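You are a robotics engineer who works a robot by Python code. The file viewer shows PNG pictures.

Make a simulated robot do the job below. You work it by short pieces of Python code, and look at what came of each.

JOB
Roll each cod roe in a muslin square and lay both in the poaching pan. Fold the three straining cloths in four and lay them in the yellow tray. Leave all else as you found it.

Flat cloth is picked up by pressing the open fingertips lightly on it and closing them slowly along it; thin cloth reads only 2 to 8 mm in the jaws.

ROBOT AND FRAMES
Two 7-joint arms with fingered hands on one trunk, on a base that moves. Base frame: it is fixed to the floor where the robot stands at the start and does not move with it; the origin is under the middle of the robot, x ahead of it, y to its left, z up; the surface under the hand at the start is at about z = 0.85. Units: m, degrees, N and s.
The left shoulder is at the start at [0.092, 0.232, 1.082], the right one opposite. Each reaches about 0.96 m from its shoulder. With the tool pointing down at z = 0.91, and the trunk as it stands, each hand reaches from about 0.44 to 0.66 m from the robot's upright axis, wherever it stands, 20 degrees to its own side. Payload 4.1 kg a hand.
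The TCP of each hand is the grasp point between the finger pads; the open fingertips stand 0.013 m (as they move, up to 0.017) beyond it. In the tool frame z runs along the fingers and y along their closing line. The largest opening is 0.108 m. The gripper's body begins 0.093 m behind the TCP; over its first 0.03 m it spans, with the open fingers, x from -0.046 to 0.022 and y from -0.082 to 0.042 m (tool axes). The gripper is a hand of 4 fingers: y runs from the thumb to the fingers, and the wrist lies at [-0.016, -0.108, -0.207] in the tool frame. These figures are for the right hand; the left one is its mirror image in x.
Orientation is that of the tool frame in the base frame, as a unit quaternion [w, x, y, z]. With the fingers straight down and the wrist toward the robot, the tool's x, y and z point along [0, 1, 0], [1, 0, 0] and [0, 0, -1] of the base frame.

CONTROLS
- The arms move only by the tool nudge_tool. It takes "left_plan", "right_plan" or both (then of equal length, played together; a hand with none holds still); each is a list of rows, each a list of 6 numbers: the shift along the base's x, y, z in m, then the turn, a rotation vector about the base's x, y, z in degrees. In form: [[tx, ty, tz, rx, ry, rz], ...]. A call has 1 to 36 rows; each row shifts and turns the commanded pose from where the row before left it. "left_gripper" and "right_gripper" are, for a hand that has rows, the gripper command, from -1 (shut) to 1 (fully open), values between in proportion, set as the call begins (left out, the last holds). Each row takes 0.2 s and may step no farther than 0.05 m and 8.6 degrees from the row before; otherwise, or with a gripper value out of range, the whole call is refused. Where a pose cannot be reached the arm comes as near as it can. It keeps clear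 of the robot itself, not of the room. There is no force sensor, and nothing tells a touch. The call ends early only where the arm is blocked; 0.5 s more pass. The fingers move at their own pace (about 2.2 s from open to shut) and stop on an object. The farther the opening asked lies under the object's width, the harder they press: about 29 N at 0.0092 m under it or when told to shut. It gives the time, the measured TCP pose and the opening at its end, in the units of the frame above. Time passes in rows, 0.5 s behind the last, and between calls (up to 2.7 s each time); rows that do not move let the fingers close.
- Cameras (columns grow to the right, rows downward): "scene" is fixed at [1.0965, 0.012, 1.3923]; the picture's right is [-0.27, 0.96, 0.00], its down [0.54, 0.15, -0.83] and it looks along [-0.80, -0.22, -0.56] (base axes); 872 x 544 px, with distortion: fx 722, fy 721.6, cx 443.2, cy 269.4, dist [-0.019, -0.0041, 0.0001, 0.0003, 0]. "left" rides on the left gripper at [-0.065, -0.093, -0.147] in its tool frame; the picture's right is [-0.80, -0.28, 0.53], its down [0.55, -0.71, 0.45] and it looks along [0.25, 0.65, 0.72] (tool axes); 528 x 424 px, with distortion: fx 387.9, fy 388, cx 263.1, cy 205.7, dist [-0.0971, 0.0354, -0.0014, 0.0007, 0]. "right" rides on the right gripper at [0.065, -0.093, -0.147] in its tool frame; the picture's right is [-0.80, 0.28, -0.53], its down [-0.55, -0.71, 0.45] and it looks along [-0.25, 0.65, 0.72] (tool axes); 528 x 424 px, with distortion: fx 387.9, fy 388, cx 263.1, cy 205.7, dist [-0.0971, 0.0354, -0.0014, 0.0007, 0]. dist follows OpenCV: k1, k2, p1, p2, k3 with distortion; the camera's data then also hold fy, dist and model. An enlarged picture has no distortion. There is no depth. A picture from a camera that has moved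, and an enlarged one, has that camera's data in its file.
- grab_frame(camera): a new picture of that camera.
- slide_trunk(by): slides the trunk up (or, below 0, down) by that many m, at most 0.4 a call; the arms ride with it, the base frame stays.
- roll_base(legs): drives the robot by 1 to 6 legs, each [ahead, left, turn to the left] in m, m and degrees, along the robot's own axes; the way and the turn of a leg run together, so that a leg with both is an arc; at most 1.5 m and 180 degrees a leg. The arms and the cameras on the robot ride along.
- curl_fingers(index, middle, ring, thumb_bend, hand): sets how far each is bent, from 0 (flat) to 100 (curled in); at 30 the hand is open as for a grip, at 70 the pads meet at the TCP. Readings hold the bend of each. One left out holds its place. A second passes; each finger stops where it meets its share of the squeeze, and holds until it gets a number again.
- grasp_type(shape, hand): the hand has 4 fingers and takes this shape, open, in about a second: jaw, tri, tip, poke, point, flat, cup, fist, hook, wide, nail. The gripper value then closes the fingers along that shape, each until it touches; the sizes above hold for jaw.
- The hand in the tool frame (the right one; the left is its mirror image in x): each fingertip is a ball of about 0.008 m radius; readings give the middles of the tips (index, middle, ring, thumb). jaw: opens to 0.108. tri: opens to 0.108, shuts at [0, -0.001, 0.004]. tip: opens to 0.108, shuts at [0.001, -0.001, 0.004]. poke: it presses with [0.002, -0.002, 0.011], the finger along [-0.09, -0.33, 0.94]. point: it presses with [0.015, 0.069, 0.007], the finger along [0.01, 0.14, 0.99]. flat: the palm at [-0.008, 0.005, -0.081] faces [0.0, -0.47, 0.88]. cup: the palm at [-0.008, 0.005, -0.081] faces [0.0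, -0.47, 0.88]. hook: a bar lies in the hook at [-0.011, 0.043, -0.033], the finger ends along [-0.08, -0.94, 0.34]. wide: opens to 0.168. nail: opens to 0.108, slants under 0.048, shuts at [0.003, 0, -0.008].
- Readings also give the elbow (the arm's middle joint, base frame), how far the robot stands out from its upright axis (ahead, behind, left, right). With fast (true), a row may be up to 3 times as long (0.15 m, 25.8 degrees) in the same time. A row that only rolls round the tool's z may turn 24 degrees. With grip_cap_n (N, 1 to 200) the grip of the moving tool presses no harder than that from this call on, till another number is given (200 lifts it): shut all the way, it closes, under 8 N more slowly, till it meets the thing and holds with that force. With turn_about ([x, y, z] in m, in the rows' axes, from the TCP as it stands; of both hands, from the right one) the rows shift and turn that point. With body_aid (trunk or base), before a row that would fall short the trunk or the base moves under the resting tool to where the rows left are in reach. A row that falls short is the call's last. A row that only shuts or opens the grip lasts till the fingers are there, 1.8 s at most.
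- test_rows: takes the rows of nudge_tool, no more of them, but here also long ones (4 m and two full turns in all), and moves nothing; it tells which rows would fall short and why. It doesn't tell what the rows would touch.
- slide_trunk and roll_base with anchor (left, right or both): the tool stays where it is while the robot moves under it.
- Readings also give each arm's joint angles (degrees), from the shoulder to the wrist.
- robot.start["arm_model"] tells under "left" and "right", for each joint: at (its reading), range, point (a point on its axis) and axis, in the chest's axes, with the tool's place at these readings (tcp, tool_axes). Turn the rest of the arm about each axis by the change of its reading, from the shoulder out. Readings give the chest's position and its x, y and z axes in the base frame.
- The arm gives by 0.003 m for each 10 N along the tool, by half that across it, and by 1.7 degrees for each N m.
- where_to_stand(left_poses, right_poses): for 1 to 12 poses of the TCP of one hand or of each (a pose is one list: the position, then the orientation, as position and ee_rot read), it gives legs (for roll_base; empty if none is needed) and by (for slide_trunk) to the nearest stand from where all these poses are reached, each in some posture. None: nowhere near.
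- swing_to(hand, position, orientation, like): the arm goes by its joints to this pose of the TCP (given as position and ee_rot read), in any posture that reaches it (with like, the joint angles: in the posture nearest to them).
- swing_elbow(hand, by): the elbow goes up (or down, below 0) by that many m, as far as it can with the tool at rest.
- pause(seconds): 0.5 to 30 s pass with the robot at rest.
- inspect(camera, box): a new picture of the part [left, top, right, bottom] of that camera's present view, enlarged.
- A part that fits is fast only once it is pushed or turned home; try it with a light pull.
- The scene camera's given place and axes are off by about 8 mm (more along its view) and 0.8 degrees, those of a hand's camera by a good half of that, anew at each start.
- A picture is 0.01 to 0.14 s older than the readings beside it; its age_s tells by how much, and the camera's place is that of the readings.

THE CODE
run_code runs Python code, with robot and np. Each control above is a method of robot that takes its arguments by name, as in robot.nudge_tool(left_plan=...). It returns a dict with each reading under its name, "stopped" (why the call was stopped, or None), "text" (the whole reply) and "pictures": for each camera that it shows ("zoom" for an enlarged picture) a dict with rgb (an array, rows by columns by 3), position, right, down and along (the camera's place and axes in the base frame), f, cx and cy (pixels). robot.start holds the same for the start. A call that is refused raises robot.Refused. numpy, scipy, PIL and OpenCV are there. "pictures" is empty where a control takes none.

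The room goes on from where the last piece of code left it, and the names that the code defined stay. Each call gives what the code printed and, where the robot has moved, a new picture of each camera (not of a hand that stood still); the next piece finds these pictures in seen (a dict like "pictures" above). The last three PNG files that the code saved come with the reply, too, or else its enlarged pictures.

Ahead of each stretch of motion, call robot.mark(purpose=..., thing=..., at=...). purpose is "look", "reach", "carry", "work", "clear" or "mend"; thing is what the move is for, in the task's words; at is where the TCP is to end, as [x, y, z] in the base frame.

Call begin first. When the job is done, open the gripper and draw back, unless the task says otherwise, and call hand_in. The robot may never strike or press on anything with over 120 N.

Request:
begin()

```text
The code runs in /workdir/runs/start0.
time_s: 0.0
left_position: [0.6669, 0.0933, 1.0789]
left_ee_rot: [-0.002, 0.707, 0.707, 0.0]
left_gripper_width: 0.1076
left_shape: jaw
left_bend: [30.0, 30.0, 30.0, 30.0]
left_fingertips: [[-0.0082, 0.0608, 0.0041], [0.0097, 0.0617, 0.0036], [0.0267, 0.0608, -0.0005], [0.007, -0.0608, 0.0018]]
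left_joint angles: [98.0, 51.6, -59.9, 86.1, -105.9, 89.6, -125.6]
left_elbow: [0.4175, 0.4021, 1.1966]
right_position: [0.5518, -0.4318, 1.0151]
right_ee_rot: [-0.001, 0.707, 0.707, 0.0]
right_gripper_width: 0.1077
right_shape: jaw
right_bend: [30.0, 30.0, 30.0, 30.0]
right_fingertips: [[0.0092, 0.0606, 0.0044], [-0.0106, 0.0622, 0.0042], [-0.0281, 0.0614, 0.0001], [-0.0073, -0.0612, 0.002]]
right_joint angles: [32.4, 73.8, 3.9, 125.4, 72.6, -99.4, 41.4]
right_elbow: [0.2206, -0.595, 1.0053]
trunk travel left (down, up): [-0.565, 0.375]
robot x, y, heading: [0.0021, 0.002, -0.0]
stands out: [0.75, 0.289, 0.474, 0.676]
chest position: [0.0037, -0.0006, 1.0583]
chest axes: [[1.0, 0.0, -0.004], [0.0, 1.0, 0.0012], [0.004, -0.0012, 1.0]]
at 0 s; pictures: scene, right, left
```

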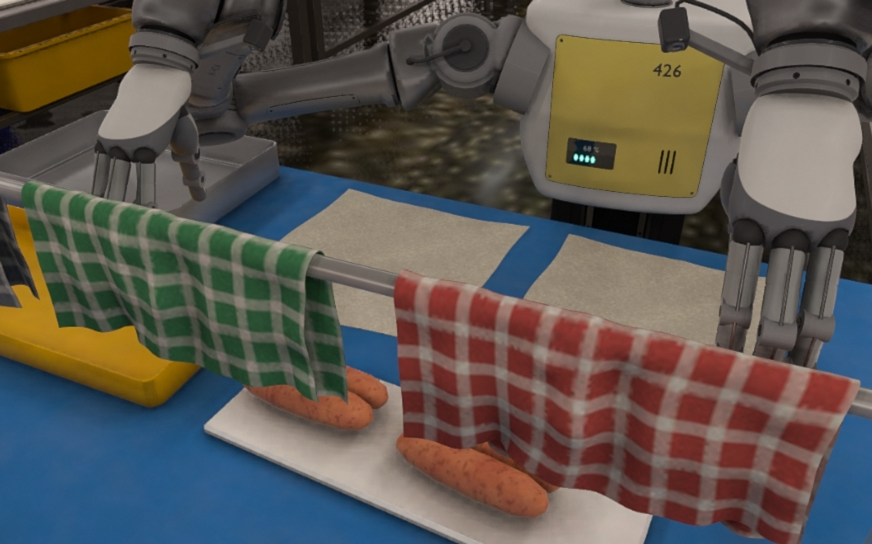

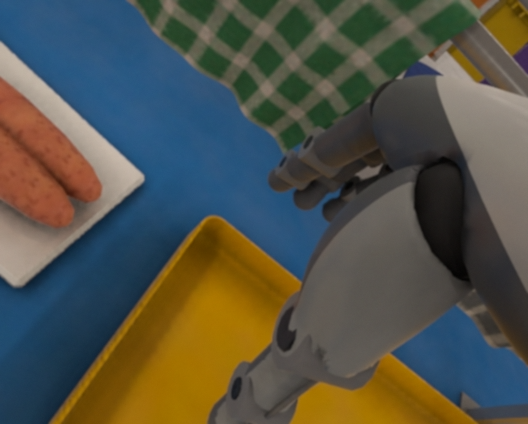

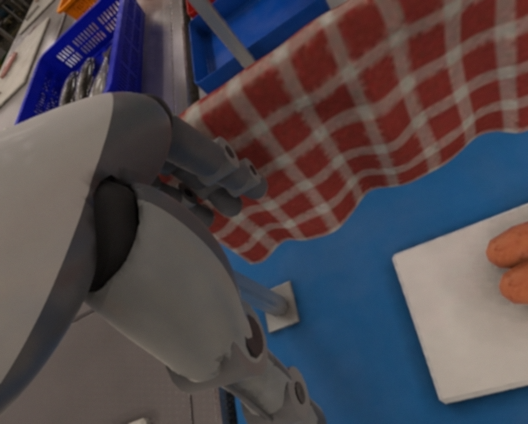

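```python
import os, json
print(os.getcwd(), os.listdir('.'))
print(robot.start.keys())
for k,v in robot.start['pictures'].items():
    print(k, {a:(b if a!='rgb' else b.shape) for a,b in v.items()})
print(robot.start['arm_model'])
print(robot.start['text'])
r=robot.inspect(camera='scene', box=[0,0,436,272])
r2=robot.inspect(camera='scene', box=[0,150,436,422])
r3=robot.inspect(camera='scene', box=[200,272,636,544])
print(r['text'])
```

```text
/workdir/runs/start0 ['now.json', '.link', '.new', '.mark', '.shown', 'printed.txt', 'pics']
dict_keys(['stopped', 'text', 'time_s', 'left_position', 'left_ee_rot', 'left_gripper_width', 'left_shape', 'left_bend', 'left_fingertips', 'left_joint angles', 'left_elbow', 'right_position', 'right_ee_rot', 'right_gripper_width', 'right_shape', 'right_bend', 'right_fingertips', 'right_joint angles', 'right_elbow', 'trunk travel left (down, up)', 'robot x, y, heading', 'stands out', 'chest position', 'chest axes', 'pictures', 'arm_model'])
scene {'position': array([1.0965, 0.012 , 1.3923]), 'right': array([-0.2661,  0.9639,  0.    ]), 'down': array([ 0.5361,  0.148 , -0.8311]), 'along': array([-0.8011, -0.2211, -0.5562]), 'f': 722.0, 'cx': 443.2, 'cy': 269.4, 'fy': 721.6, 'dist': array([-0.019 , -0.0041,  0.0001,  0.0003,  0.    ]), 'model': 'radial', 'age_s': 0.046, 'rgb': (544, 872, 3)}
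right {'position': array([ 0.4586, -0.3657,  1.1641]), 'right': array([ 0.2832, -0.7983,  0.5316]), 'down': array([-0.7066, -0.5484, -0.4472]), 'along': array([ 0.6485, -0.249 , -0.7193]), 'f': 387.9, 'cx': 263.1, 'cy': 205.7, 'fy': 388.0, 'dist': array([-0.0971,  0.0354, -0.0014,  0.0007,  0.    ]), 'model': 'radial', 'age_s': 0.048, 'rgb': (424, 528, 3)}
left {'position': array([0.5765, 0.0273, 1.2268]), 'right': array([-0.2831, -0.7966, -0.5342]), 'down': array([-0.7066,  0.5498, -0.4454]), 'along': array([ 0.6485,  0.2514, -0.7185]), 'f': 387.9, 'cx': 263.1, 'cy': 205.7, 'fy': 388.0, 'dist': array([-0.0971,  0.0354, -0.0014,  0.0007,  0.    ]), 'model': 'radial', 'age_s': 0.026, 'rgb': (424, 528, 3)}
{'left': {'at': [98.01, 51.59, -59.88, 86.12, -105.86, 89.62, -125.64], 'range': [[-66.0, 170.0], [-23.0, 147.0], [-147.0, 147.0], [2.0, 144.0], [-164.0, 164.0], [-115.0, 115.0], [-172.0, 172.0]], 'point': [[0.0658, 0.1669, 0.0004], [0.0872, 0.2332, 0.024], [0.1809, 0.2914, 0.0561], [0.4126, 0.4003, 0.1415], [0.4868, 0.3322, 0.1865], [0.5495, 0.1119, 0.2329], [0.5829, 0.1118, 0.1892]], 'axis': [[0.0012, -0.9557, -0.2944], [-0.1431, -0.2915, 0.9458], [-0.8159, -0.5061, -0.2794], [0.4049, -0.1552, -0.9011], [-0.467, 0.8122, -0.3497], [0.6455, 0.5834, 0.4929], [-0.6074, 0.001, 0.7944]], 'slides': [False, False, False, False, False, False, False], 'tcp': [0.6592, 0.0954, 0.0267], 'tool_axes': [[-0.0001, 1.0, -0.0013], [1.0, 0.0001, 0.0071], [0.0071, -0.0013, -1.0]]}, 'right': {'at': [32.39, 73.79, 3.94, 125.42, 72.58, -99.44, 41.42], 'range': [[-66.0, 170.0], [-23.0, 147.0], [-147.0, 147.0], [2.0, 144.0], [-164.0, 164.0], [-115.0, 115.0], [-172.0, 172.0]], 'point': [[0.0658, -0.1644, 0.0008], [0.0774, -0.237, 0.0041], [0.1114, -0.3444, -0.0183], [0.2162, -0.5907, -0.0525], [0.2901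, -0.5432, 0.014], [0.434, -0.4453, 0.1701], [0.4674, -0.4454, 0.1264]], 'axis': [[-0.0012, -0.955, 0.2967], [-0.8424, -0.1589, -0.515], [0.2957, -0.9352, -0.1951], [-0.5074, -0.3268, 0.7974], [0.4882, 0.6535, 0.5784], [0.5256, -0.7493, 0.4029], [0.6072, -0.0013, -0.7945]], 'slides': [False, False, False, False, False, False, False], 'tcp': [0.5436, -0.4295, -0.0362], 'tool_axes': [[0.0001, 1.0, -0.0016], [1.0, 0.0, 0.0068], [0.0068, -0.0016, -1.0]]}}
time_s: 0.0
left_position: [0.6669, 0.0933, 1.0789]
left_ee_rot: [-0.002, 0.707, 0.707, 0.0]
left_gripper_width: 0.1076
left_shape: jaw
left_bend: [30.0, 30.0, 30.0, 30.0]
left_fingertips: [[-0.0082, 0.0608, 0.0041], [0.0097, 0.0617, 0.0036], [0.0267, 0.0608, -0.0005], [0.007, -0.0608, 0.0018]]
left_joint angles: [98.0, 51.6, -59.9, 86.1, -105.9, 89.6, -125.6]
left_elbow: [0.4175, 0.4021, 1.1966]
right_position: [0.5518, -0.4318, 1.0151]
right_ee_rot: [-0.001, 0.707, 0.707, 0.0]
right_gripper_width: 0.1077
right_shape: jaw
right_bend: [30.0, 30.0, 30.0, 30.0]
right_fingertips: [[0.0092, 0.0606, 0.0044], [-0.0106, 0.0622, 0.0042], [-0.0281, 0.0614, 0.0001], [-0.0073, -0.0612, 0.002]]
right_joint angles: [32.4, 73.8, 3.9, 125.4, 72.6, -99.4, 41.4]
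right_elbow: [0.2206, -0.595, 1.0053]
trunk travel left (down, up): [-0.565, 0.375]
robot x, y, heading: [0.0021, 0.002, -0.0]
stands out: [0.75, 0.289, 0.474, 0.676]
chest position: [0.0037, -0.0006, 1.0583]
chest axes: [[1.0, 0.0, -0.004], [0.0, 1.0, 0.0012], [0.004, -0.0012, 1.0]]
1.98 times; it has an f, cx and cy of its own
at 0 s; pictures: 002_zoom.png, 003_zoom.png, 004_zoom.png
```

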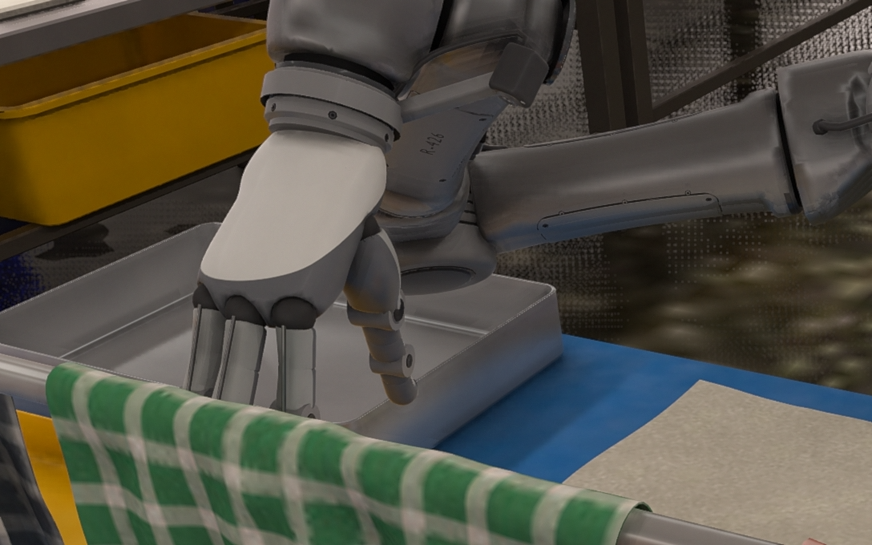

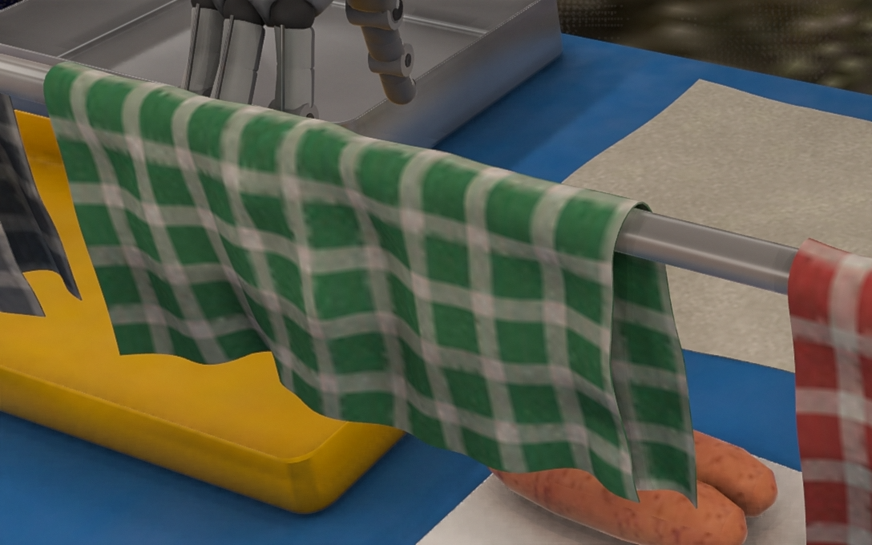

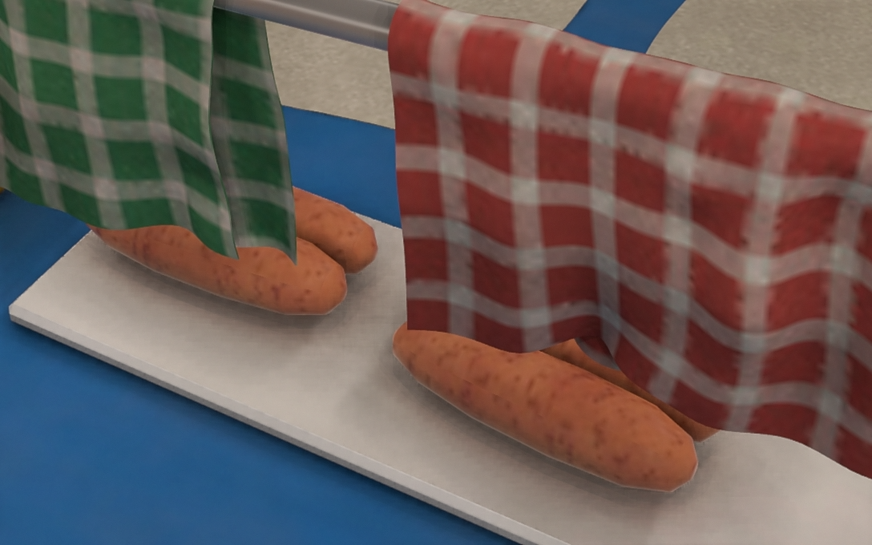

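```python
import cv2
from PIL import Image
from scipy.spatial.transform import Rotation as Rot
np.set_printoptions(precision=4, suppress=True, linewidth=150)
def Kd(p):
    K=np.array([[p['f'],0,p['cx']],[0,p.get('fy',p['f']),p['cy']],[0,0,1.]])
    d=np.array(p['dist'],float) if p.get('dist') is not None else np.zeros(5)
    return K,d
def ray(p,uv):
    K,d=Kd(p)
    n=cv2.undistortPoints(np.array(uv,float).reshape(-1,1,2),K,d).reshape(-1,2)
    v=n[:,0:1]*np.array(p['right'])+n[:,1:2]*np.array(p['down'])+np.array(p['along'])
    return v/np.linalg.norm(v,axis=1,keepdims=True)
def onz(p,uv,z=0.85):
    v=ray(p,uv); o=np.array(p['position'])
    t=(z-o[2])/v[:,2]
    return o+v*t[:,None]
def onx(p,uv,x):
    v=ray(p,uv); o=np.array(p['position'])
    t=(x-o[0])/v[:,0]
    return o+v*t[:,None]
def proj(p,P):
    K,d=Kd(p); P=np.array(P,float).reshape(-1,3)-np.array(p['position'])
    C=np.stack([P@np.array(p['right']),P@np.array(p['down']),P@np.array(p['along'])],1)
    uv,_=cv2.projectPoints(C,np.zeros(3),np.zeros(3),K,d)
    return uv.reshape(-1,2)
def tri(lst):
    A=np.zeros((3,3));b=np.zeros(3);L=[]
    for p,uv in lst:
        v=ray(p,uv)[0];o=np.array(p['position']);M=np.eye(3)-np.outer(v,v);A+=M;b+=M@o;L.append((M,o))
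    X=np.linalg.solve(A,b)
    return X,[float(np.linalg.norm(M@(X-o))) for M,o in L]
def topview(p,z=0.85,xr=(0.2,1.0),yr=(-0.8,0.6),res=0.00125,grid=0.1):
    # picture: up = +x, left = +y
    xs=np.arange(xr[1],xr[0],-res); ys=np.arange(yr[1],yr[0],-res)
    X,Y=np.meshgrid(xs,ys,indexing='ij')
    P=np.stack([X,Y,np.full_like(X,z)],-1).reshape(-1,3)-np.array(p['position'])
    a=P@np.array(p['right']);b=P@np.array(p['down']);c=P@np.array(p['along'])
    K,d=Kd(p); c2=np.where(c>0.01,c,0.01); x=a/c2;y=b/c2;r2=x*x+y*y
    f=1+d[0]*r2+d[1]*r2*r2+d[4]*r2**3
    xd=x*f+2*d[2]*x*y+d[3]*(r2+2*x*x); yd=y*f+d[2]*(r2+2*y*y)+2*d[3]*x*y
    u=K[0,0]*xd+K[0,2];v=K[1,1]*yd+K[1,2]
    bad=(c<0.01)|(r2>1.6);u[bad]=-10;v[bad]=-10
    im=cv2.remap(np.ascontiguousarray(p['rgb']),u.reshape(X.shape).astype(np.float32),v.reshape(X.shape).astype(np.float32),cv2.INTER_LINEAR)
    if grid:
        ov=im.copy()
        for gx in np.arange(np.ceil(xr[0]/grid)*grid,xr[1],grid):
            r=int(round((xr[1]-gx)/res)); cv2.line(ov,(0,r),(im.shape[1],r),(255,255,255),1); cv2.putText(im,'%.2f'%gx,(2,r-2),0,0.4,(255,255,0),1);cv2.putText(ov,'%.2f'%gx,(2,r-2),0,0.4,(255,255,0),1)
        for gy in np.arange(np.ceil(yr[0]/grid)*grid,yr[1],grid):
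            c_=int(round((yr[1]-gy)/res)); cv2.line(ov,(c_,0),(c_,im.shape[0]),(255,255,255),1); cv2.putText(im,'%.2f'%gy,(c_+2,12),0,0.4,(255,255,0),1);cv2.putText(ov,'%.2f'%gy,(c_+2,12),0,0.4,(255,255,0),1)
        im=cv2.addWeighted(im,0.7,ov,0.3,0)
    return im
def save(im,name): Image.fromarray(im).save(name)
S0=robot.start['pictures']
save(topview(S0['scene']),'t1.png');save(topview(S0['right']),'t2.png');save(topview(S0['left']),'t3.png')
```

```text
at 0 s; pictures: t1.png, t2.png, t3.png
```

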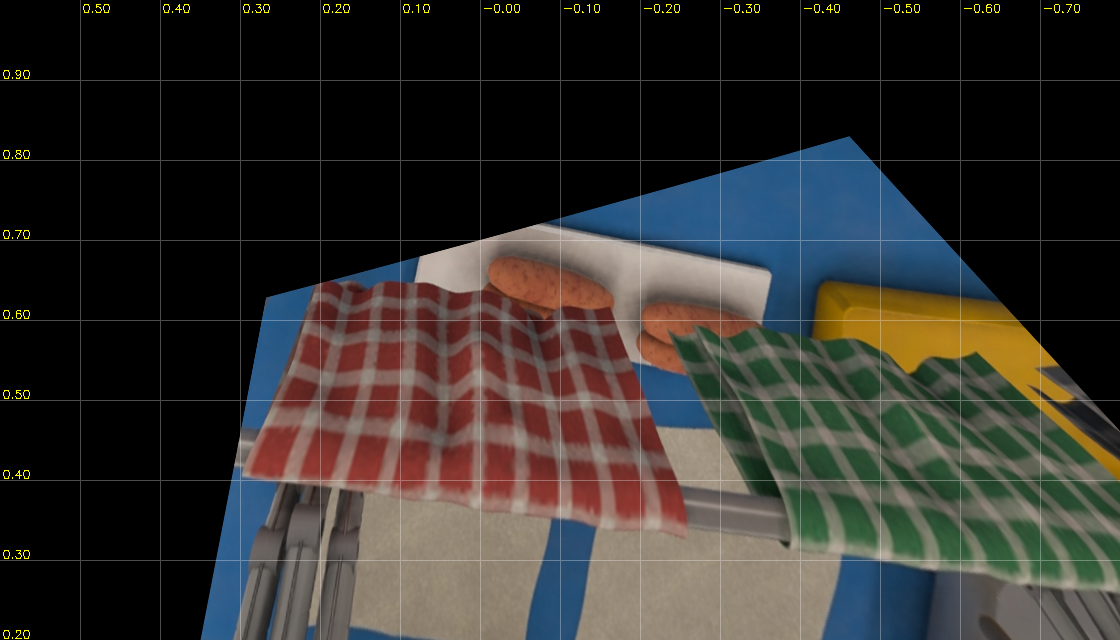

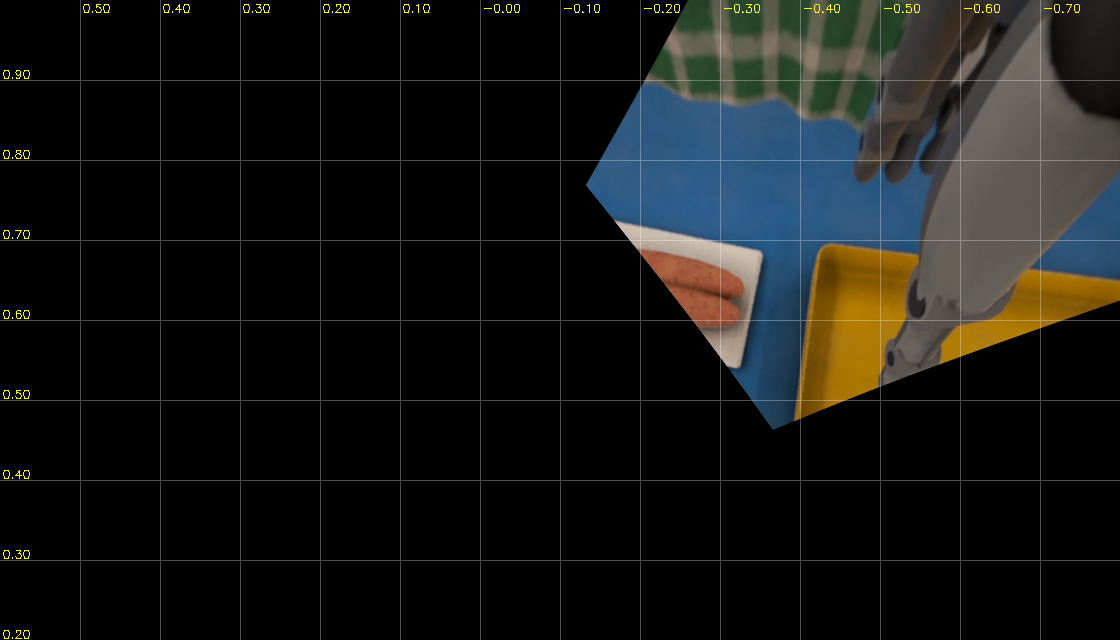

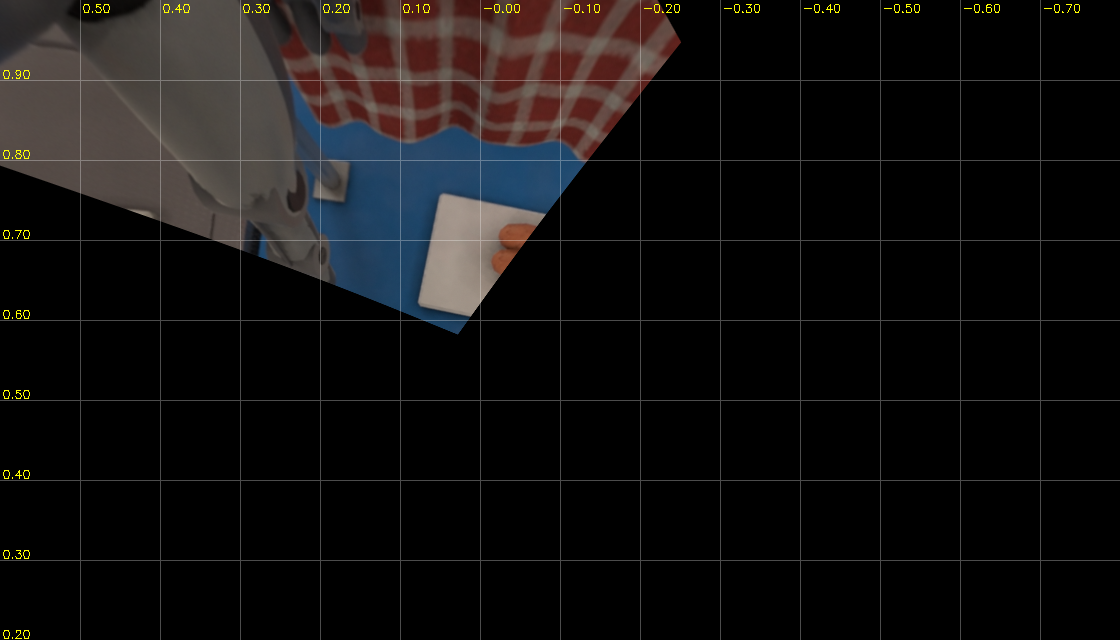

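```python
save(topview(S0['scene'],xr=(-0.1,0.9),yr=(-1.1,0.5),res=0.0015),'t1.png')
Z={}
Z['a']=robot.inspect(camera='scene', box=[500,180,872,412])['pictures']['zoom']
Z['b']=robot.inspect(camera='right', box=[264,0,528,212])['pictures']['zoom']
Z['c']=robot.inspect(camera='right', box=[264,212,528,424])['pictures']['zoom']
Z['d']=robot.inspect(camera='left', box=[0,0,528,424])['pictures']['zoom']
Z['e']=robot.inspect(camera='left', box=[150,180,454,424])['pictures']['zoom']
print({a:(b if a!='rgb' else b.shape) for a,b in Z['a'].items()})
save(np.hstack([Z['b']['rgb'],Z['c']['rgb']]),'t2.png')
save(np.hstack([Z['d']['rgb'],Z['e']['rgb'][:Z['d']['rgb'].shape[0]]]) if Z['d']['rgb'].shape[0]<=Z['e']['rgb'].shape[0] else Z['e']['rgb'],'t3.png')
```

```text
{'position': array([1.0965, 0.012 , 1.3923]), 'right': array([-0.2661,  0.9639,  0.    ]), 'down': array([ 0.5361,  0.148 , -0.8311]), 'along': array([-0.8011, -0.2211, -0.5562]), 'f': 1677.6, 'cx': -132.1, 'cy': 210.1, 'age_s': 0.046, 'rgb': (545, 872, 3)}
at 0 s; pictures: t1.png, t2.png, t3.png
```

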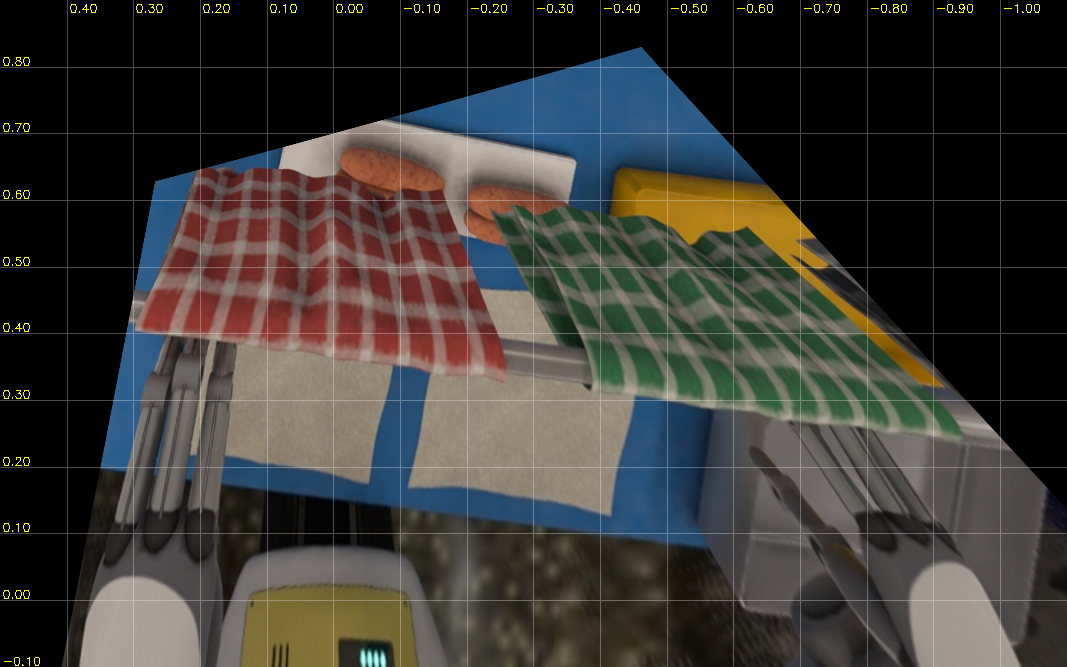

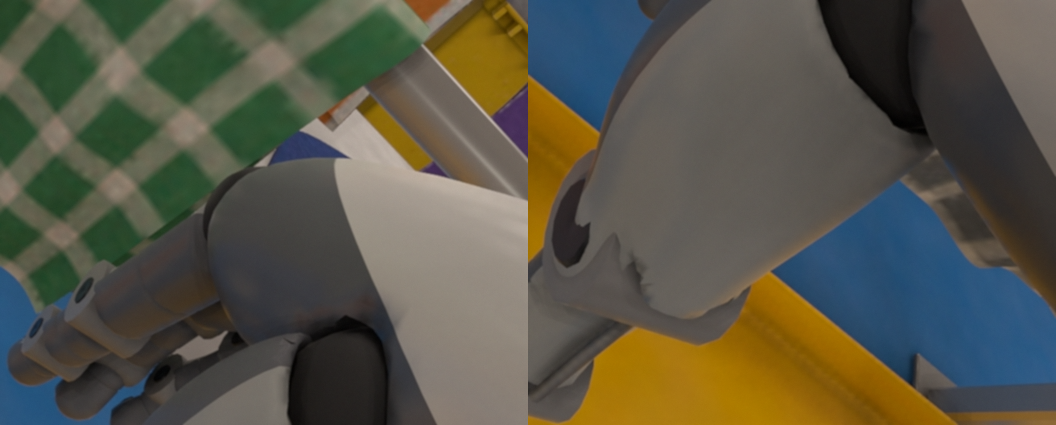

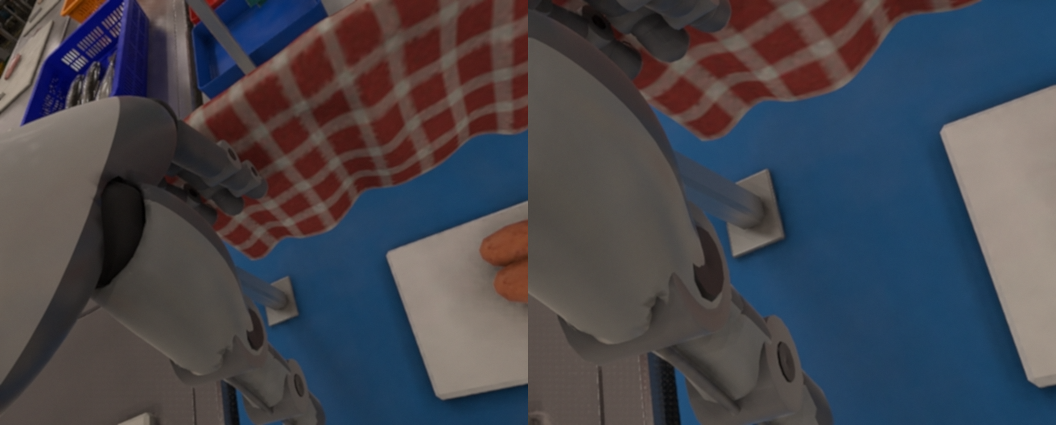

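```python
def Rq(q): return Rot.from_quat([q[1],q[2],q[3],q[0]]).as_matrix()
def tips(st,h):
    return np.array(st[h+'_position'])+np.array(st[h+'_fingertips'])@Rq(st[h+'_ee_rot']).T
st=robot.start
for h in ('left','right'):
    print(h,tips(st,h),proj(S0['scene'],tips(st,h)),proj(S0[h],tips(st,h)))
def zoom(cam,box):
    return robot.inspect(camera=cam, box=[int(b) for b in box])['pictures']['zoom']
def draw(p,P,r=0.008,col=(0,255,0),im=None):
    im=p['rgb'].copy() if im is None else im
    P=np.array(P).reshape(-1,3)
    for q,uv in zip(P,proj(p,P)):
        d=(q-p['position'])@p['along']
        if d>0 and np.all(np.abs(uv)<5000): cv2.circle(im,(int(round(uv[0]*16)),int(round(uv[1]*16))),int(16*r*p['f']/d),col,1,cv2.LINE_AA,4)
    return im
Z['thumb']=zoom('scene',[120,140,265,231])
Z['rf']=zoom('right',[240,140,372,246])
Z['lf']=zoom('left',[170,130,302,236])
Z['lfs']=zoom('scene',[690,280,850,380])
save(np.vstack([draw(Z['thumb'],tips(st,'right')),draw(Z['lfs'],tips(st,'left'))]),'t1.png')
save(np.hstack([draw(Z['rf'],tips(st,'right')),draw(Z['lf'],tips(st,'left'))]),'t2.png')
```

```text
left [[0.7277 0.0851 1.0746]
 [0.7286 0.103  1.0752]
 [0.7277 0.12   1.0793]
 [0.6061 0.1003 1.0773]] [[709.4112 391.1139]
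 [739.3059 396.6422]
 [769.4443 395.8036]
 [726.2301 285.1086]] [[249.9038 193.0139]
 [224.8764 208.6066]
 [198.7206 222.3936]
 [297.739  427.883 ]]
right [[ 0.6124 -0.4226  1.0106]
 [ 0.614  -0.4424  1.0108]
 [ 0.6132 -0.4599  1.0149]
 [ 0.4906 -0.4391  1.0132]] [[143.5061 262.5544]
 [124.8769 260.3137]
 [108.9662 253.7899]
 [195.7506 200.2497]] [[275.8739 190.413 ]
 [303.0748 207.0665]
 [329.4906 221.0099]
 [231.1509 422.4718]]
at 0 s; pictures: t1.png, t2.png
```

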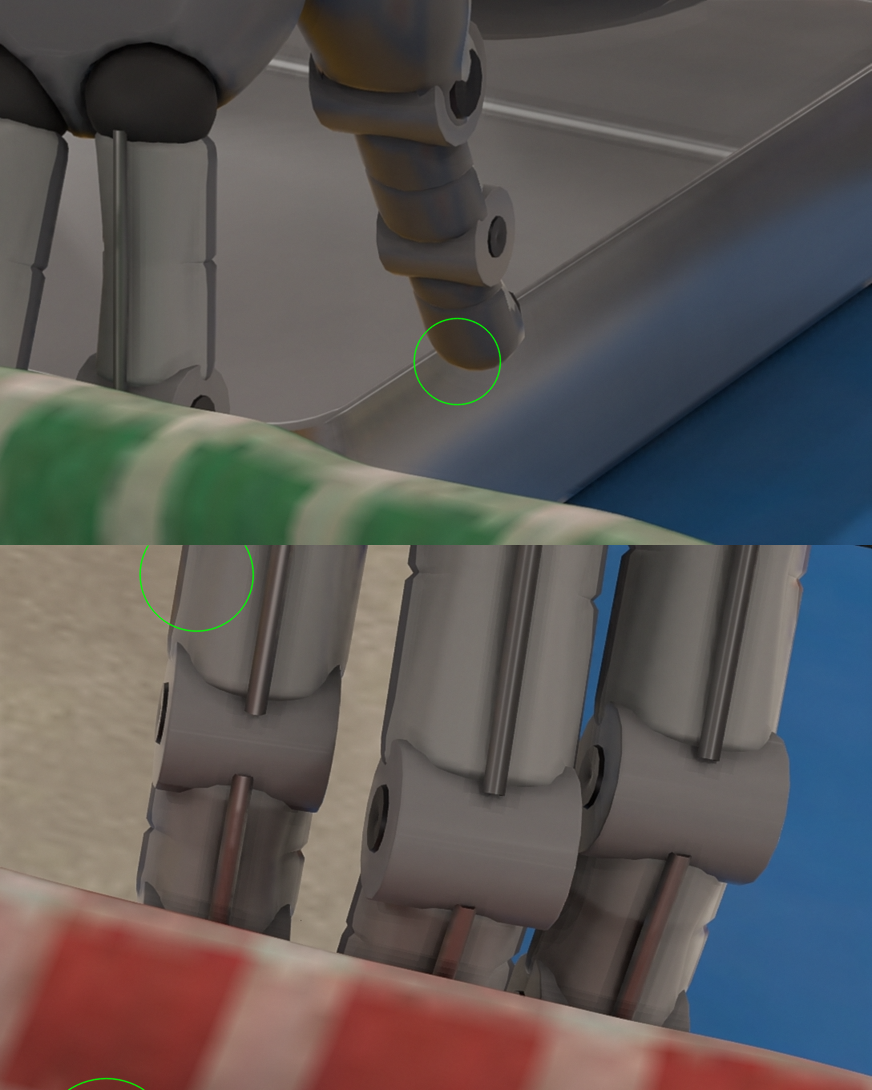

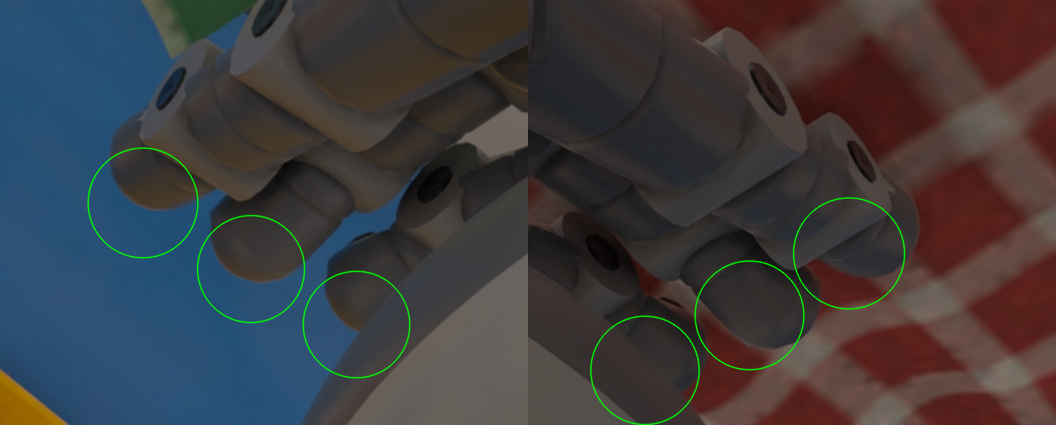

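```python
from scipy.optimize import least_squares
AM=robot.start['arm_model']
def rodr(a,t):
    x,y,z=a; c=np.cos(t); s=np.sin(t); C=1-c
    return np.array([[c+x*x*C,x*y*C-z*s,x*z*C+y*s],[y*x*C+z*s,c+y*y*C,y*z*C-x*s],[z*x*C-y*s,z*y*C+x*s,c+z*z*C]])
for h in AM:
    m=AM[h]; m['A']=np.array(m['axis']); m['A']/=np.linalg.norm(m['A'],axis=1,keepdims=True); m['P']=np.array(m['point']); m['q0']=np.radians(m['at']); m['rg']=np.radians(m['range'])
    m['R0']=Rot.from_matrix(np.array(m['tool_axes']).T).as_matrix()
def fk(h,q):
    m=AM[h]; R=np.eye(3); t=np.zeros(3); pts=[];ax=[]
    for i in range(7):
        pts.append(R@m['P'][i]+t); ax.append(R@m['A'][i])
        Ri=rodr(m['A'][i],q[i]-m['q0'][i]); ti=m['P'][i]-Ri@m['P'][i]
        t=R@ti+t; R=R@Ri
    return R@np.array(m['tcp'])+t, R@m['R0'], np.array(pts), np.array(ax)
def ik(h,p,R,q,iters=60,center=0.0):
    m=AM[h]; q=q.copy(); lo,hi=m['rg'][:,0]+0.03,m['rg'][:,1]-0.03
    for it in range(iters):
        pp,RR,pts,ax=fk(h,q)
        e=np.r_[p-pp,0.3*Rot.from_matrix(R@RR.T).as_rotvec()]
        if np.linalg.norm(e)<2e-4 and (center==0 or it>15): break
        J=np.vstack([np.cross(ax,pp-pts).T,0.3*ax.T])
        free=np.ones(7,bool)
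        for _ in range(3):
            Jf=J*free
            Jp=Jf.T@np.linalg.inv(Jf@Jf.T+1e-4*np.eye(6))
            dq=Jp@e
            if center and it<iters-8:
                x=(q-(lo+hi)/2)/((hi-lo)/2)
                dq+=(np.eye(7)-Jp@Jf)@(-center*x**5*free)
            bad=((q<=lo+1e-6)&(dq<0))|((q>=hi-1e-6)&(dq>0))
            if not (bad&free).any(): break
            free&=~bad
        n=np.abs(dq).max()
        if n>0.25: dq*=0.25/n
        q=np.clip(q+dq,lo,hi)
    pp,RR,pts,ax=fk(h,q)
    err=np.linalg.norm(np.r_[p-pp,0.3*Rot.from_matrix(R@RR.T).as_rotvec()])
    return q,err,pts
RD=np.array([[0,1,0],[1,0,0],[0,0,-1.]])
def ori(yaw=0,pitch=0,roll=0):
    # yaw about z; pitch>0: fingers point ahead (wrist back); roll>0: fingers point to the left
    return Rot.from_euler('z',yaw,degrees=True).as_matrix()@Rot.from_euler('y',-pitch,degrees=True).as_matrix()@Rot.from_euler('x',roll,degrees=True).as_matrix()@RD
print(ori(0,30)[:,2], ori(0,0,30)[:,2])
def reachmap(h,chestz,R,z=0.86,ys=(0.2,0.1,0,-0.1,-0.2,-0.3,-0.4,-0.5),xs=np.arange(0.25,0.86,0.05)):
    print(h,'chest',chestz); print('      '+' '.join('%4.2f'%x for x in xs))
    for y in ys:
        s='%5.2f '%y
        for x in xs:
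            q,err,pts=ik(h,np.array([x,y,z-chestz]),R,AM[h]['q0'],center=0.3,iters=40)
            mg=np.degrees(np.minimum(q-AM[h]['rg'][:,0],AM[h]['rg'][:,1]-q)).min()
            s+=('%4d '%mg) if err<0.002 else '   . '
        print(s)
import time;t=time.time()
for cz in (1.058,1.2,1.35):
    reachmap('right',cz,ori(0,0))
reachmap('right',1.2,ori(0,30))
reachmap('right',1.2,ori(0,-40))
print(time.time()-t)
```

```text
[ 0.5    0.    -0.866] [ 0.     0.5   -0.866]
right chest 1.058
      0.25 0.30 0.35 0.40 0.45 0.50 0.55 0.60 0.65 0.70 0.75 0.80 0.85
 0.20   10   14   18   22   22   23   24   25   28   28   22    .    . 
 0.10    .    .    1    5   11   18   23   24   26   29   33   32   22 
 0.00    .    .    .    .    .    6   14   23   26   29   32   36   38 
-0.10    .    .    .    .    .    .    7   16   26   30   33   36   42 
-0.20    .    .    .    .    .    .    4   13   23   33   35   38   42 
-0.30    .    .    .    .    .    .    6   15   25   35   39   41   44 
-0.40    .    .    .    .    1    5   13   21   30   41   42   44   47 
-0.50    .    .    .    3    9   16   23   31   40   44   44   46   38 
right chest 1.2
      0.25 0.30 0.35 0.40 0.45 0.50 0.55 0.60 0.65 0.70 0.75 0.80 0.85
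 0.20    9   10   11   12   13   16   20   26   24   21   14    .    . 
 0.10    3    5    6    8    8   10   15   23   28   34   31   25    . 
 0.00    .    .    .    3    3    6   16   23   28   33   39   38   31 
-0.10    .    .    1    4    4   10   17   25   31   35   40   46   42 
-0.20    .    .    .    .    2    6   14   22   32   39   43   48   50 
-0.30    .    .    .    .    1    7   15   23   32   43   47   51   56 
-0.40    1    .    5    2    6   13   20   28   37   48   51   54   48 
-0.50    .    2    5   10   16   22   29   37   46   53   54   55   18 
right chest 1.35
      0.25 0.30 0.35 0.40 0.45 0.50 0.55 0.60 0.65 0.70 0.75 0.80 0.85
 0.20    3    7   13   16   14   16   18   17   14    7    .    .    . 
 0.10   22   20   21   22   23   26   30   30   28   25   19    .    . 
 0.00   24   25   27   28   27   28   32   37   39   36   33   26    . 
-0.10   13   15   18   22   26   30   36   40   45   45   42   37   18 
-0.20    6    8   12   16   20   26   33   40   49   53   49   45   26 
-0.30    9   10   11   15   20   26   33   41   50   58   55   51   23 
-0.40   17   16   15   19   24   30   37   45   54   63   60   45    . 
-0.50   17   18   22   26   32   38   45   53   62   66   51    .    . 
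right chest 1.2
      0.25 0.30 0.35 0.40 0.45 0.50 0.55 0.60 0.65 0.70 0.75 0.80 0.85
 0.20    .    7    8    9   11   13   15   18   19   19   17   12    . 
 0.10   20   18   17   17   19   21   24   28   30   31   29   27   22 
 0.00   15   16   17   19   22   27   30   35   37   40   39   37   33 
-0.10    .    5    6    8   12   17   22   28   35   43   46   44   41 
-0.20    .    .    .    1    3   10   17   24   31   40   49   49   47 
-0.30    2    1    .    4    8   11   16   23   31   39   49   54   52 
-0.40    .    7   12   11   12   13   19   26   34   42   52   59   57 
-0.50    1    7   11   11   14   20   26   33   40   49   59   65   57 
right chest 1.2
      0.25 0.30 0.35 0.40 0.45 0.50 0.55 0.60 0.65 0.70 0.75 0.80 0.85
 0.20   25   27   29   30   29   28   24   17    .    .    .    .    . 
 0.10   10   15   22   29   32   31   30   29   28    .    .    .    . 
 0.00    .    3   10   17   26   31   30   30   28   28    .    .    . 
-0.10    .    .    2   10   19   28   30   30   28   27    .    .    . 
-0.20    .    .    .    7   16   25   30   29   28   27   28    .    . 
-0.30    .    .    1    9   17   27   30   29   28   27   18    .    . 
-0.40    .    1    8   15   24   31   30   29   28   26    .    .    . 
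-0.50    8   13   19   26   33   31   30   28   27    .    .    .    . 
7.516438245773315
at 0 s; pictures: none, as the robot has not moved
```

```python
def quat(R):
    q=Rot.from_matrix(R).as_quat(); return [float(q[3]),float(q[0]),float(q[1]),float(q[2])]
def pose(p,R): return [float(x) for x in p]+quat(R)
print(onz(S0['scene'],[(349,189),(529,227),(569,234),(281,167),(871,285),(700,250),(395,334),(340,323)]))
for cz in (1.3,):
    reachmap('left',cz,ori(0,0),ys=(0.4,0.3,0.2,0.1,0,-0.1,-0.2))
    reachmap('left',cz,ori(-25,0),ys=(0.4,0.3,0.2,0.1,0,-0.1,-0.2))
    reachmap('right',cz,ori(0,0),ys=(0.2,0.1,0,-0.1,-0.2,-0.3,-0.4,-0.6,-0.7))
TH=-7.3
U=np.array([np.cos(np.radians(TH)),np.sin(np.radians(TH)),0]);V=np.array([-U[1],U[0],0])
O=np.array([-0.155,-0.04,0])
def B(u,v,z): return O+u*U+v*V+np.array([0,0,z])
L=[pose(B(u,v,0.862),ori(TH)) for u in (0.36,0.61) for v in (0.29,-0.07)]+[pose(B(0.82,0.06,0.875),ori(TH,8))]
Rr=[pose(B(u,v,0.862),ori(TH)) for u in (0.36,0.61) for v in (-0.29,0.07)]+[pose(B(0.80,-0.11,0.875),ori(TH,8)),pose([0.2,-0.68,0.89],ori(TH))]
r=robot.where_to_stand(left_poses=L,right_poses=Rr);print(r['text'])
```

```text
[[ 0.13   -0.4132  0.85  ]
 [ 0.1727 -0.1112  0.85  ]
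 [ 0.1771 -0.0515  0.85  ]
 [ 0.0846 -0.5562  0.85  ]
 [ 0.2011  0.3493  0.85  ]
 [ 0.1716  0.1324  0.85  ]
 [ 0.4642 -0.2221  0.85  ]
 [ 0.4619 -0.2934  0.85  ]]
left chest 1.3
      0.25 0.30 0.35 0.40 0.45 0.50 0.55 0.60 0.65 0.70 0.75 0.80 0.85
 0.40    9   10   10   10   14   20   26   33   40   27    9    .    . 
 0.30    .    1    4    6    8   13   17   23   29   38   36   16    . 
 0.20    .    .    .    .    5    9   14   19   24   31   42   34    8 
 0.10    5    7   10    7    9   12   16   20   24   31   40   41   11 
 0.00   13   18   21   19   19   20   22   25   29   35   41   28    . 
-0.10    7   14   20   25   28   29   30   32   33   31   26    .    . 
-0.20    1    6   10   14   17   19   20   20   18   12    .    .    . 
left chest 1.3
      0.25 0.30 0.35 0.40 0.45 0.50 0.55 0.60 0.65 0.70 0.75 0.80 0.85
 0.40   15   15   18   26   28   26   20   11    .    .    .    .    . 
 0.30    4    7   11   16   21   27   33   27    3    .    .    .    . 
 0.20    .    1    6    8   13   18   24   32   34   17    .    .    . 
 0.10    .    .    .    3    9   14   19   26   35   34   13    .    . 
 0.00    9    7    5    6   10   14   19   25   33   41   21    .    . 
-0.10   15   16   15   15   16   19   23   29   37   37   19    .    . 
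-0.20    7   12   17   22   25   27   27   27   25   20    .    .    . 
right chest 1.3
      0.25 0.30 0.35 0.40 0.45 0.50 0.55 0.60 0.65 0.70 0.75 0.80 0.85
 0.20    3    4    6   10   15   20   20   20   18   13    .    .    . 
 0.10    1    1   13    9   15   18   24   30   31   28   24   13    . 
 0.00   17   18   21   19   18   20   25   31   36   40   36   31    . 
-0.10    6    8   11   15   19   23   29   34   39   44   46   41   34 
-0.20    .    .    4    9   13   19   26   33   42   48   52   49   42 
-0.30    .    .    4    7   13   19   26   34   43   52   56   55   40 
-0.40    9    .    8   12   17   23   30   38   47   57   60   55   25 
-0.60   22   24   28   32   38   44   51   60   63   57   35    .    . 
-0.70   35   39   43   49   55   60   61   60   44    .    .    .    . 
legs: [[0.0, -0.075, 0.0]]
by: 0.3
at 0 s; pictures: scene
```

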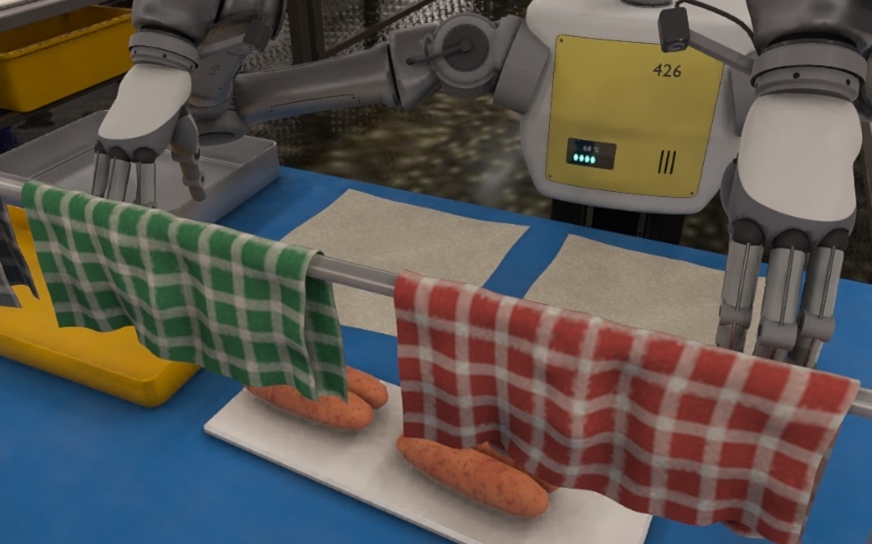

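```python
LOG=[]
def snap(tag=None,cams=('left','right','scene')):
    out={}
    for c in cams:
        r=robot.grab_frame(camera=c); out[c]=r['pictures'][c]
    LOG.append((tag,out,ST)); return out
def show(r):
    global ST
    ST=r
    print('t',r['time_s'],'stopped',r['stopped'],'base',r['robot x, y, heading'],'chest',r['chest position'])
    for h in ('left','right'):
        R=Rq(r[h+'_ee_rot']); e=Rot.from_matrix(R@RD.T).as_euler('ZYX',degrees=True)
        print(' ',h,r[h+'_position'],'ypr',np.round([e[0],-e[1],e[2]],1),'w',r[h+'_gripper_width'],'bend',r[h+'_bend'],'q',r[h+'_joint angles'])
ST=robot.start
LOG.append(('start',S0,ST))
robot.mark(purpose='reach',thing='cod roe',at=[0.41,-0.54,1.29])
r=robot.roll_base(legs=[[-0.154,-0.052,-7.3]]);show(r);print(r['text'][-400:])
P1=snap('back')
r=robot.slide_trunk(by=0.275);show(r)
P2=snap('up')
save(np.hstack([P1['left']['rgb'],P1['right']['rgb']]),'t1.png')
```

```text
t 2.0 stopped None base [-0.1552, -0.0426, -7.3] chest [-0.1521, -0.0436, 1.0572]
  left [0.519, -0.0338, 1.0784] ypr [-7.2 -0.1  0.1] w 0.1076 bend [30.0, 30.0, 30.0, 30.0] q [98.0, 51.6, -59.9, 86.0, -105.9, 89.6, -125.8]
  right [0.3364, -0.5401, 1.0155] ypr [-7.4 -0.2  0.1] w 0.1077 bend [30.0, 30.0, 30.0, 30.0] q [32.5, 73.8, 3.8, 125.3, 72.6, -99.4, 41.4]
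1], [-0.0073, -0.0612, 0.002]]
right_joint angles: [32.5, 73.8, 3.8, 125.3, 72.6, -99.4, 41.4]
right_elbow: [-0.0116, -0.6583, 1.0013]
trunk travel left (down, up): [-0.565, 0.375]
robot x, y, heading: [-0.1552, -0.0426, -7.3]
stands out: [0.751, 0.289, 0.474, 0.676]
chest position: [-0.1521, -0.0436, 1.0572]
chest axes: [[0.9918, -0.1276, -0.0045], [0.1276, 0.9918, 0.001], [0.0043, -0.0016, 1.0]]
t 6.0 stopped None base [-0.1551, -0.0426, -7.3] chest [-0.1509, -0.0448, 1.3331]
  left [0.5192, -0.0355, 1.3543] ypr [-7.2 -0.1  0.1] w 0.1076 bend [30.0, 30.0, 30.0, 30.0] q [98.0, 51.6, -59.9, 86.1, -105.8, 89.7, -125.7]
  right [0.3372, -0.5416, 1.2912] ypr [-7.4 -0.2  0.1] w 0.1077 bend [30.0, 30.0, 30.0, 30.0] q [32.4, 73.7, 4.0, 125.5, 72.6, -99.6, 41.4]
at 6 s; pictures: scene, right, left, t1.png
```

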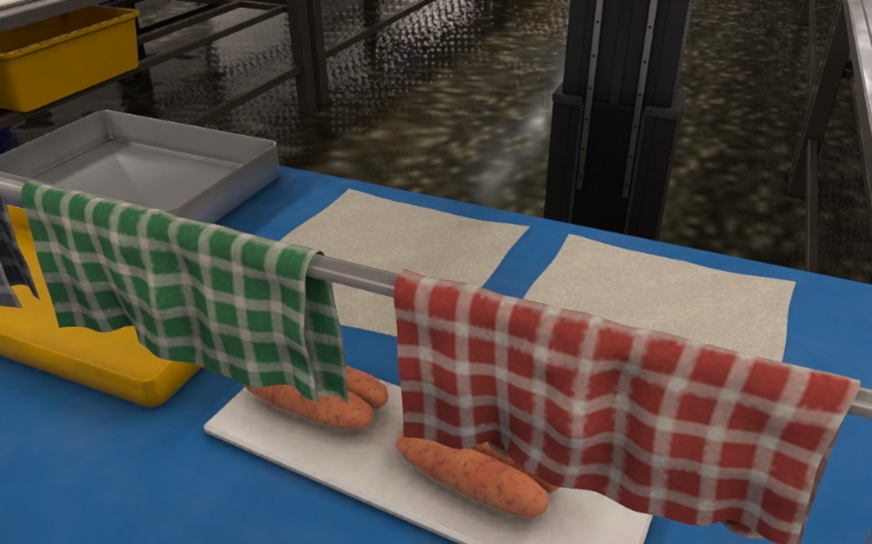

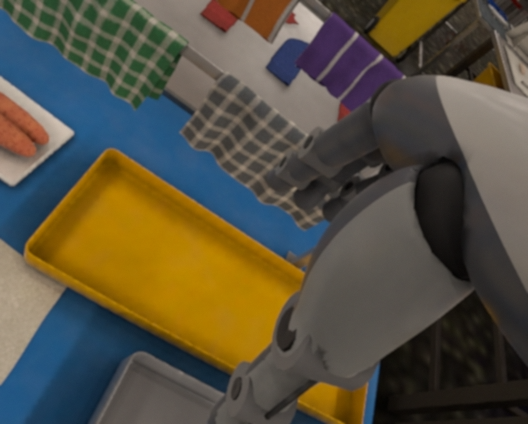

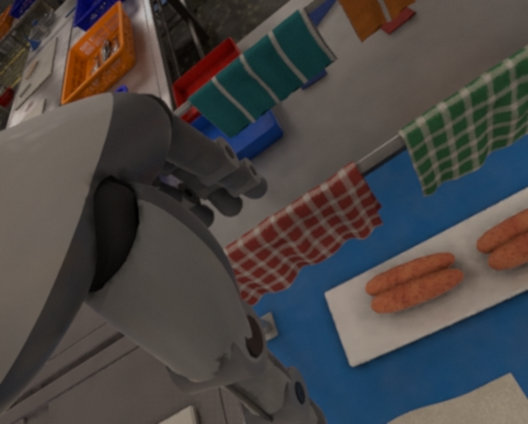

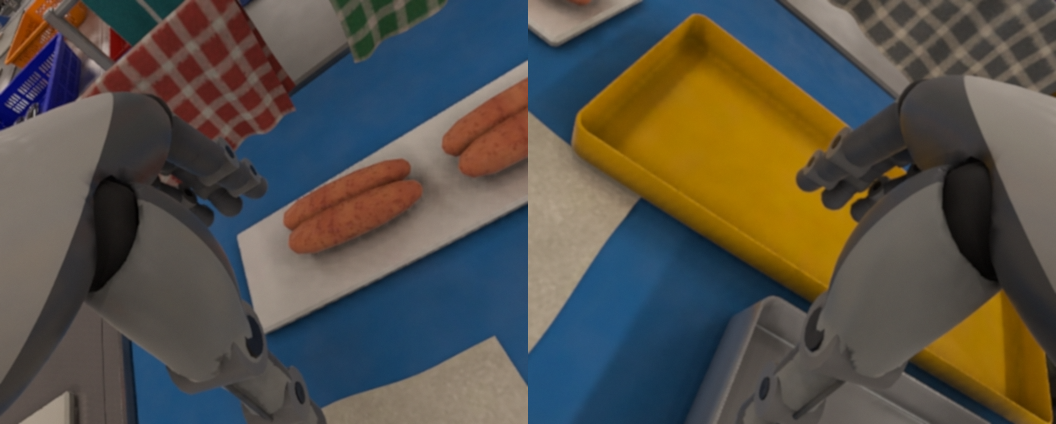

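```python
a=topview(P2['left'],xr=(0.05,0.9),yr=(-1.1,0.35),res=0.0013);b=topview(P2['right'],xr=(0.05,0.9),yr=(-1.1,0.35),res=0.0013)
a1=topview(P1['left'],xr=(0.05,0.9),yr=(-1.1,0.35),res=0.0013);b1=topview(P1['right'],xr=(0.05,0.9),yr=(-1.1,0.35),res=0.0013)
def merge(a,b,col):
    c=a.copy();c[:,col:]=b[:,col:];return c
save(merge(a,b,500),'t1.png');save(merge(a1,b1,480),'t2.png');save(topview(P2['scene'],xr=(0.05,0.9),yr=(-1.1,0.35),res=0.0013),'t3.png')
```

```text
at 6 s; pictures: t1.png, t2.png, t3.png
```

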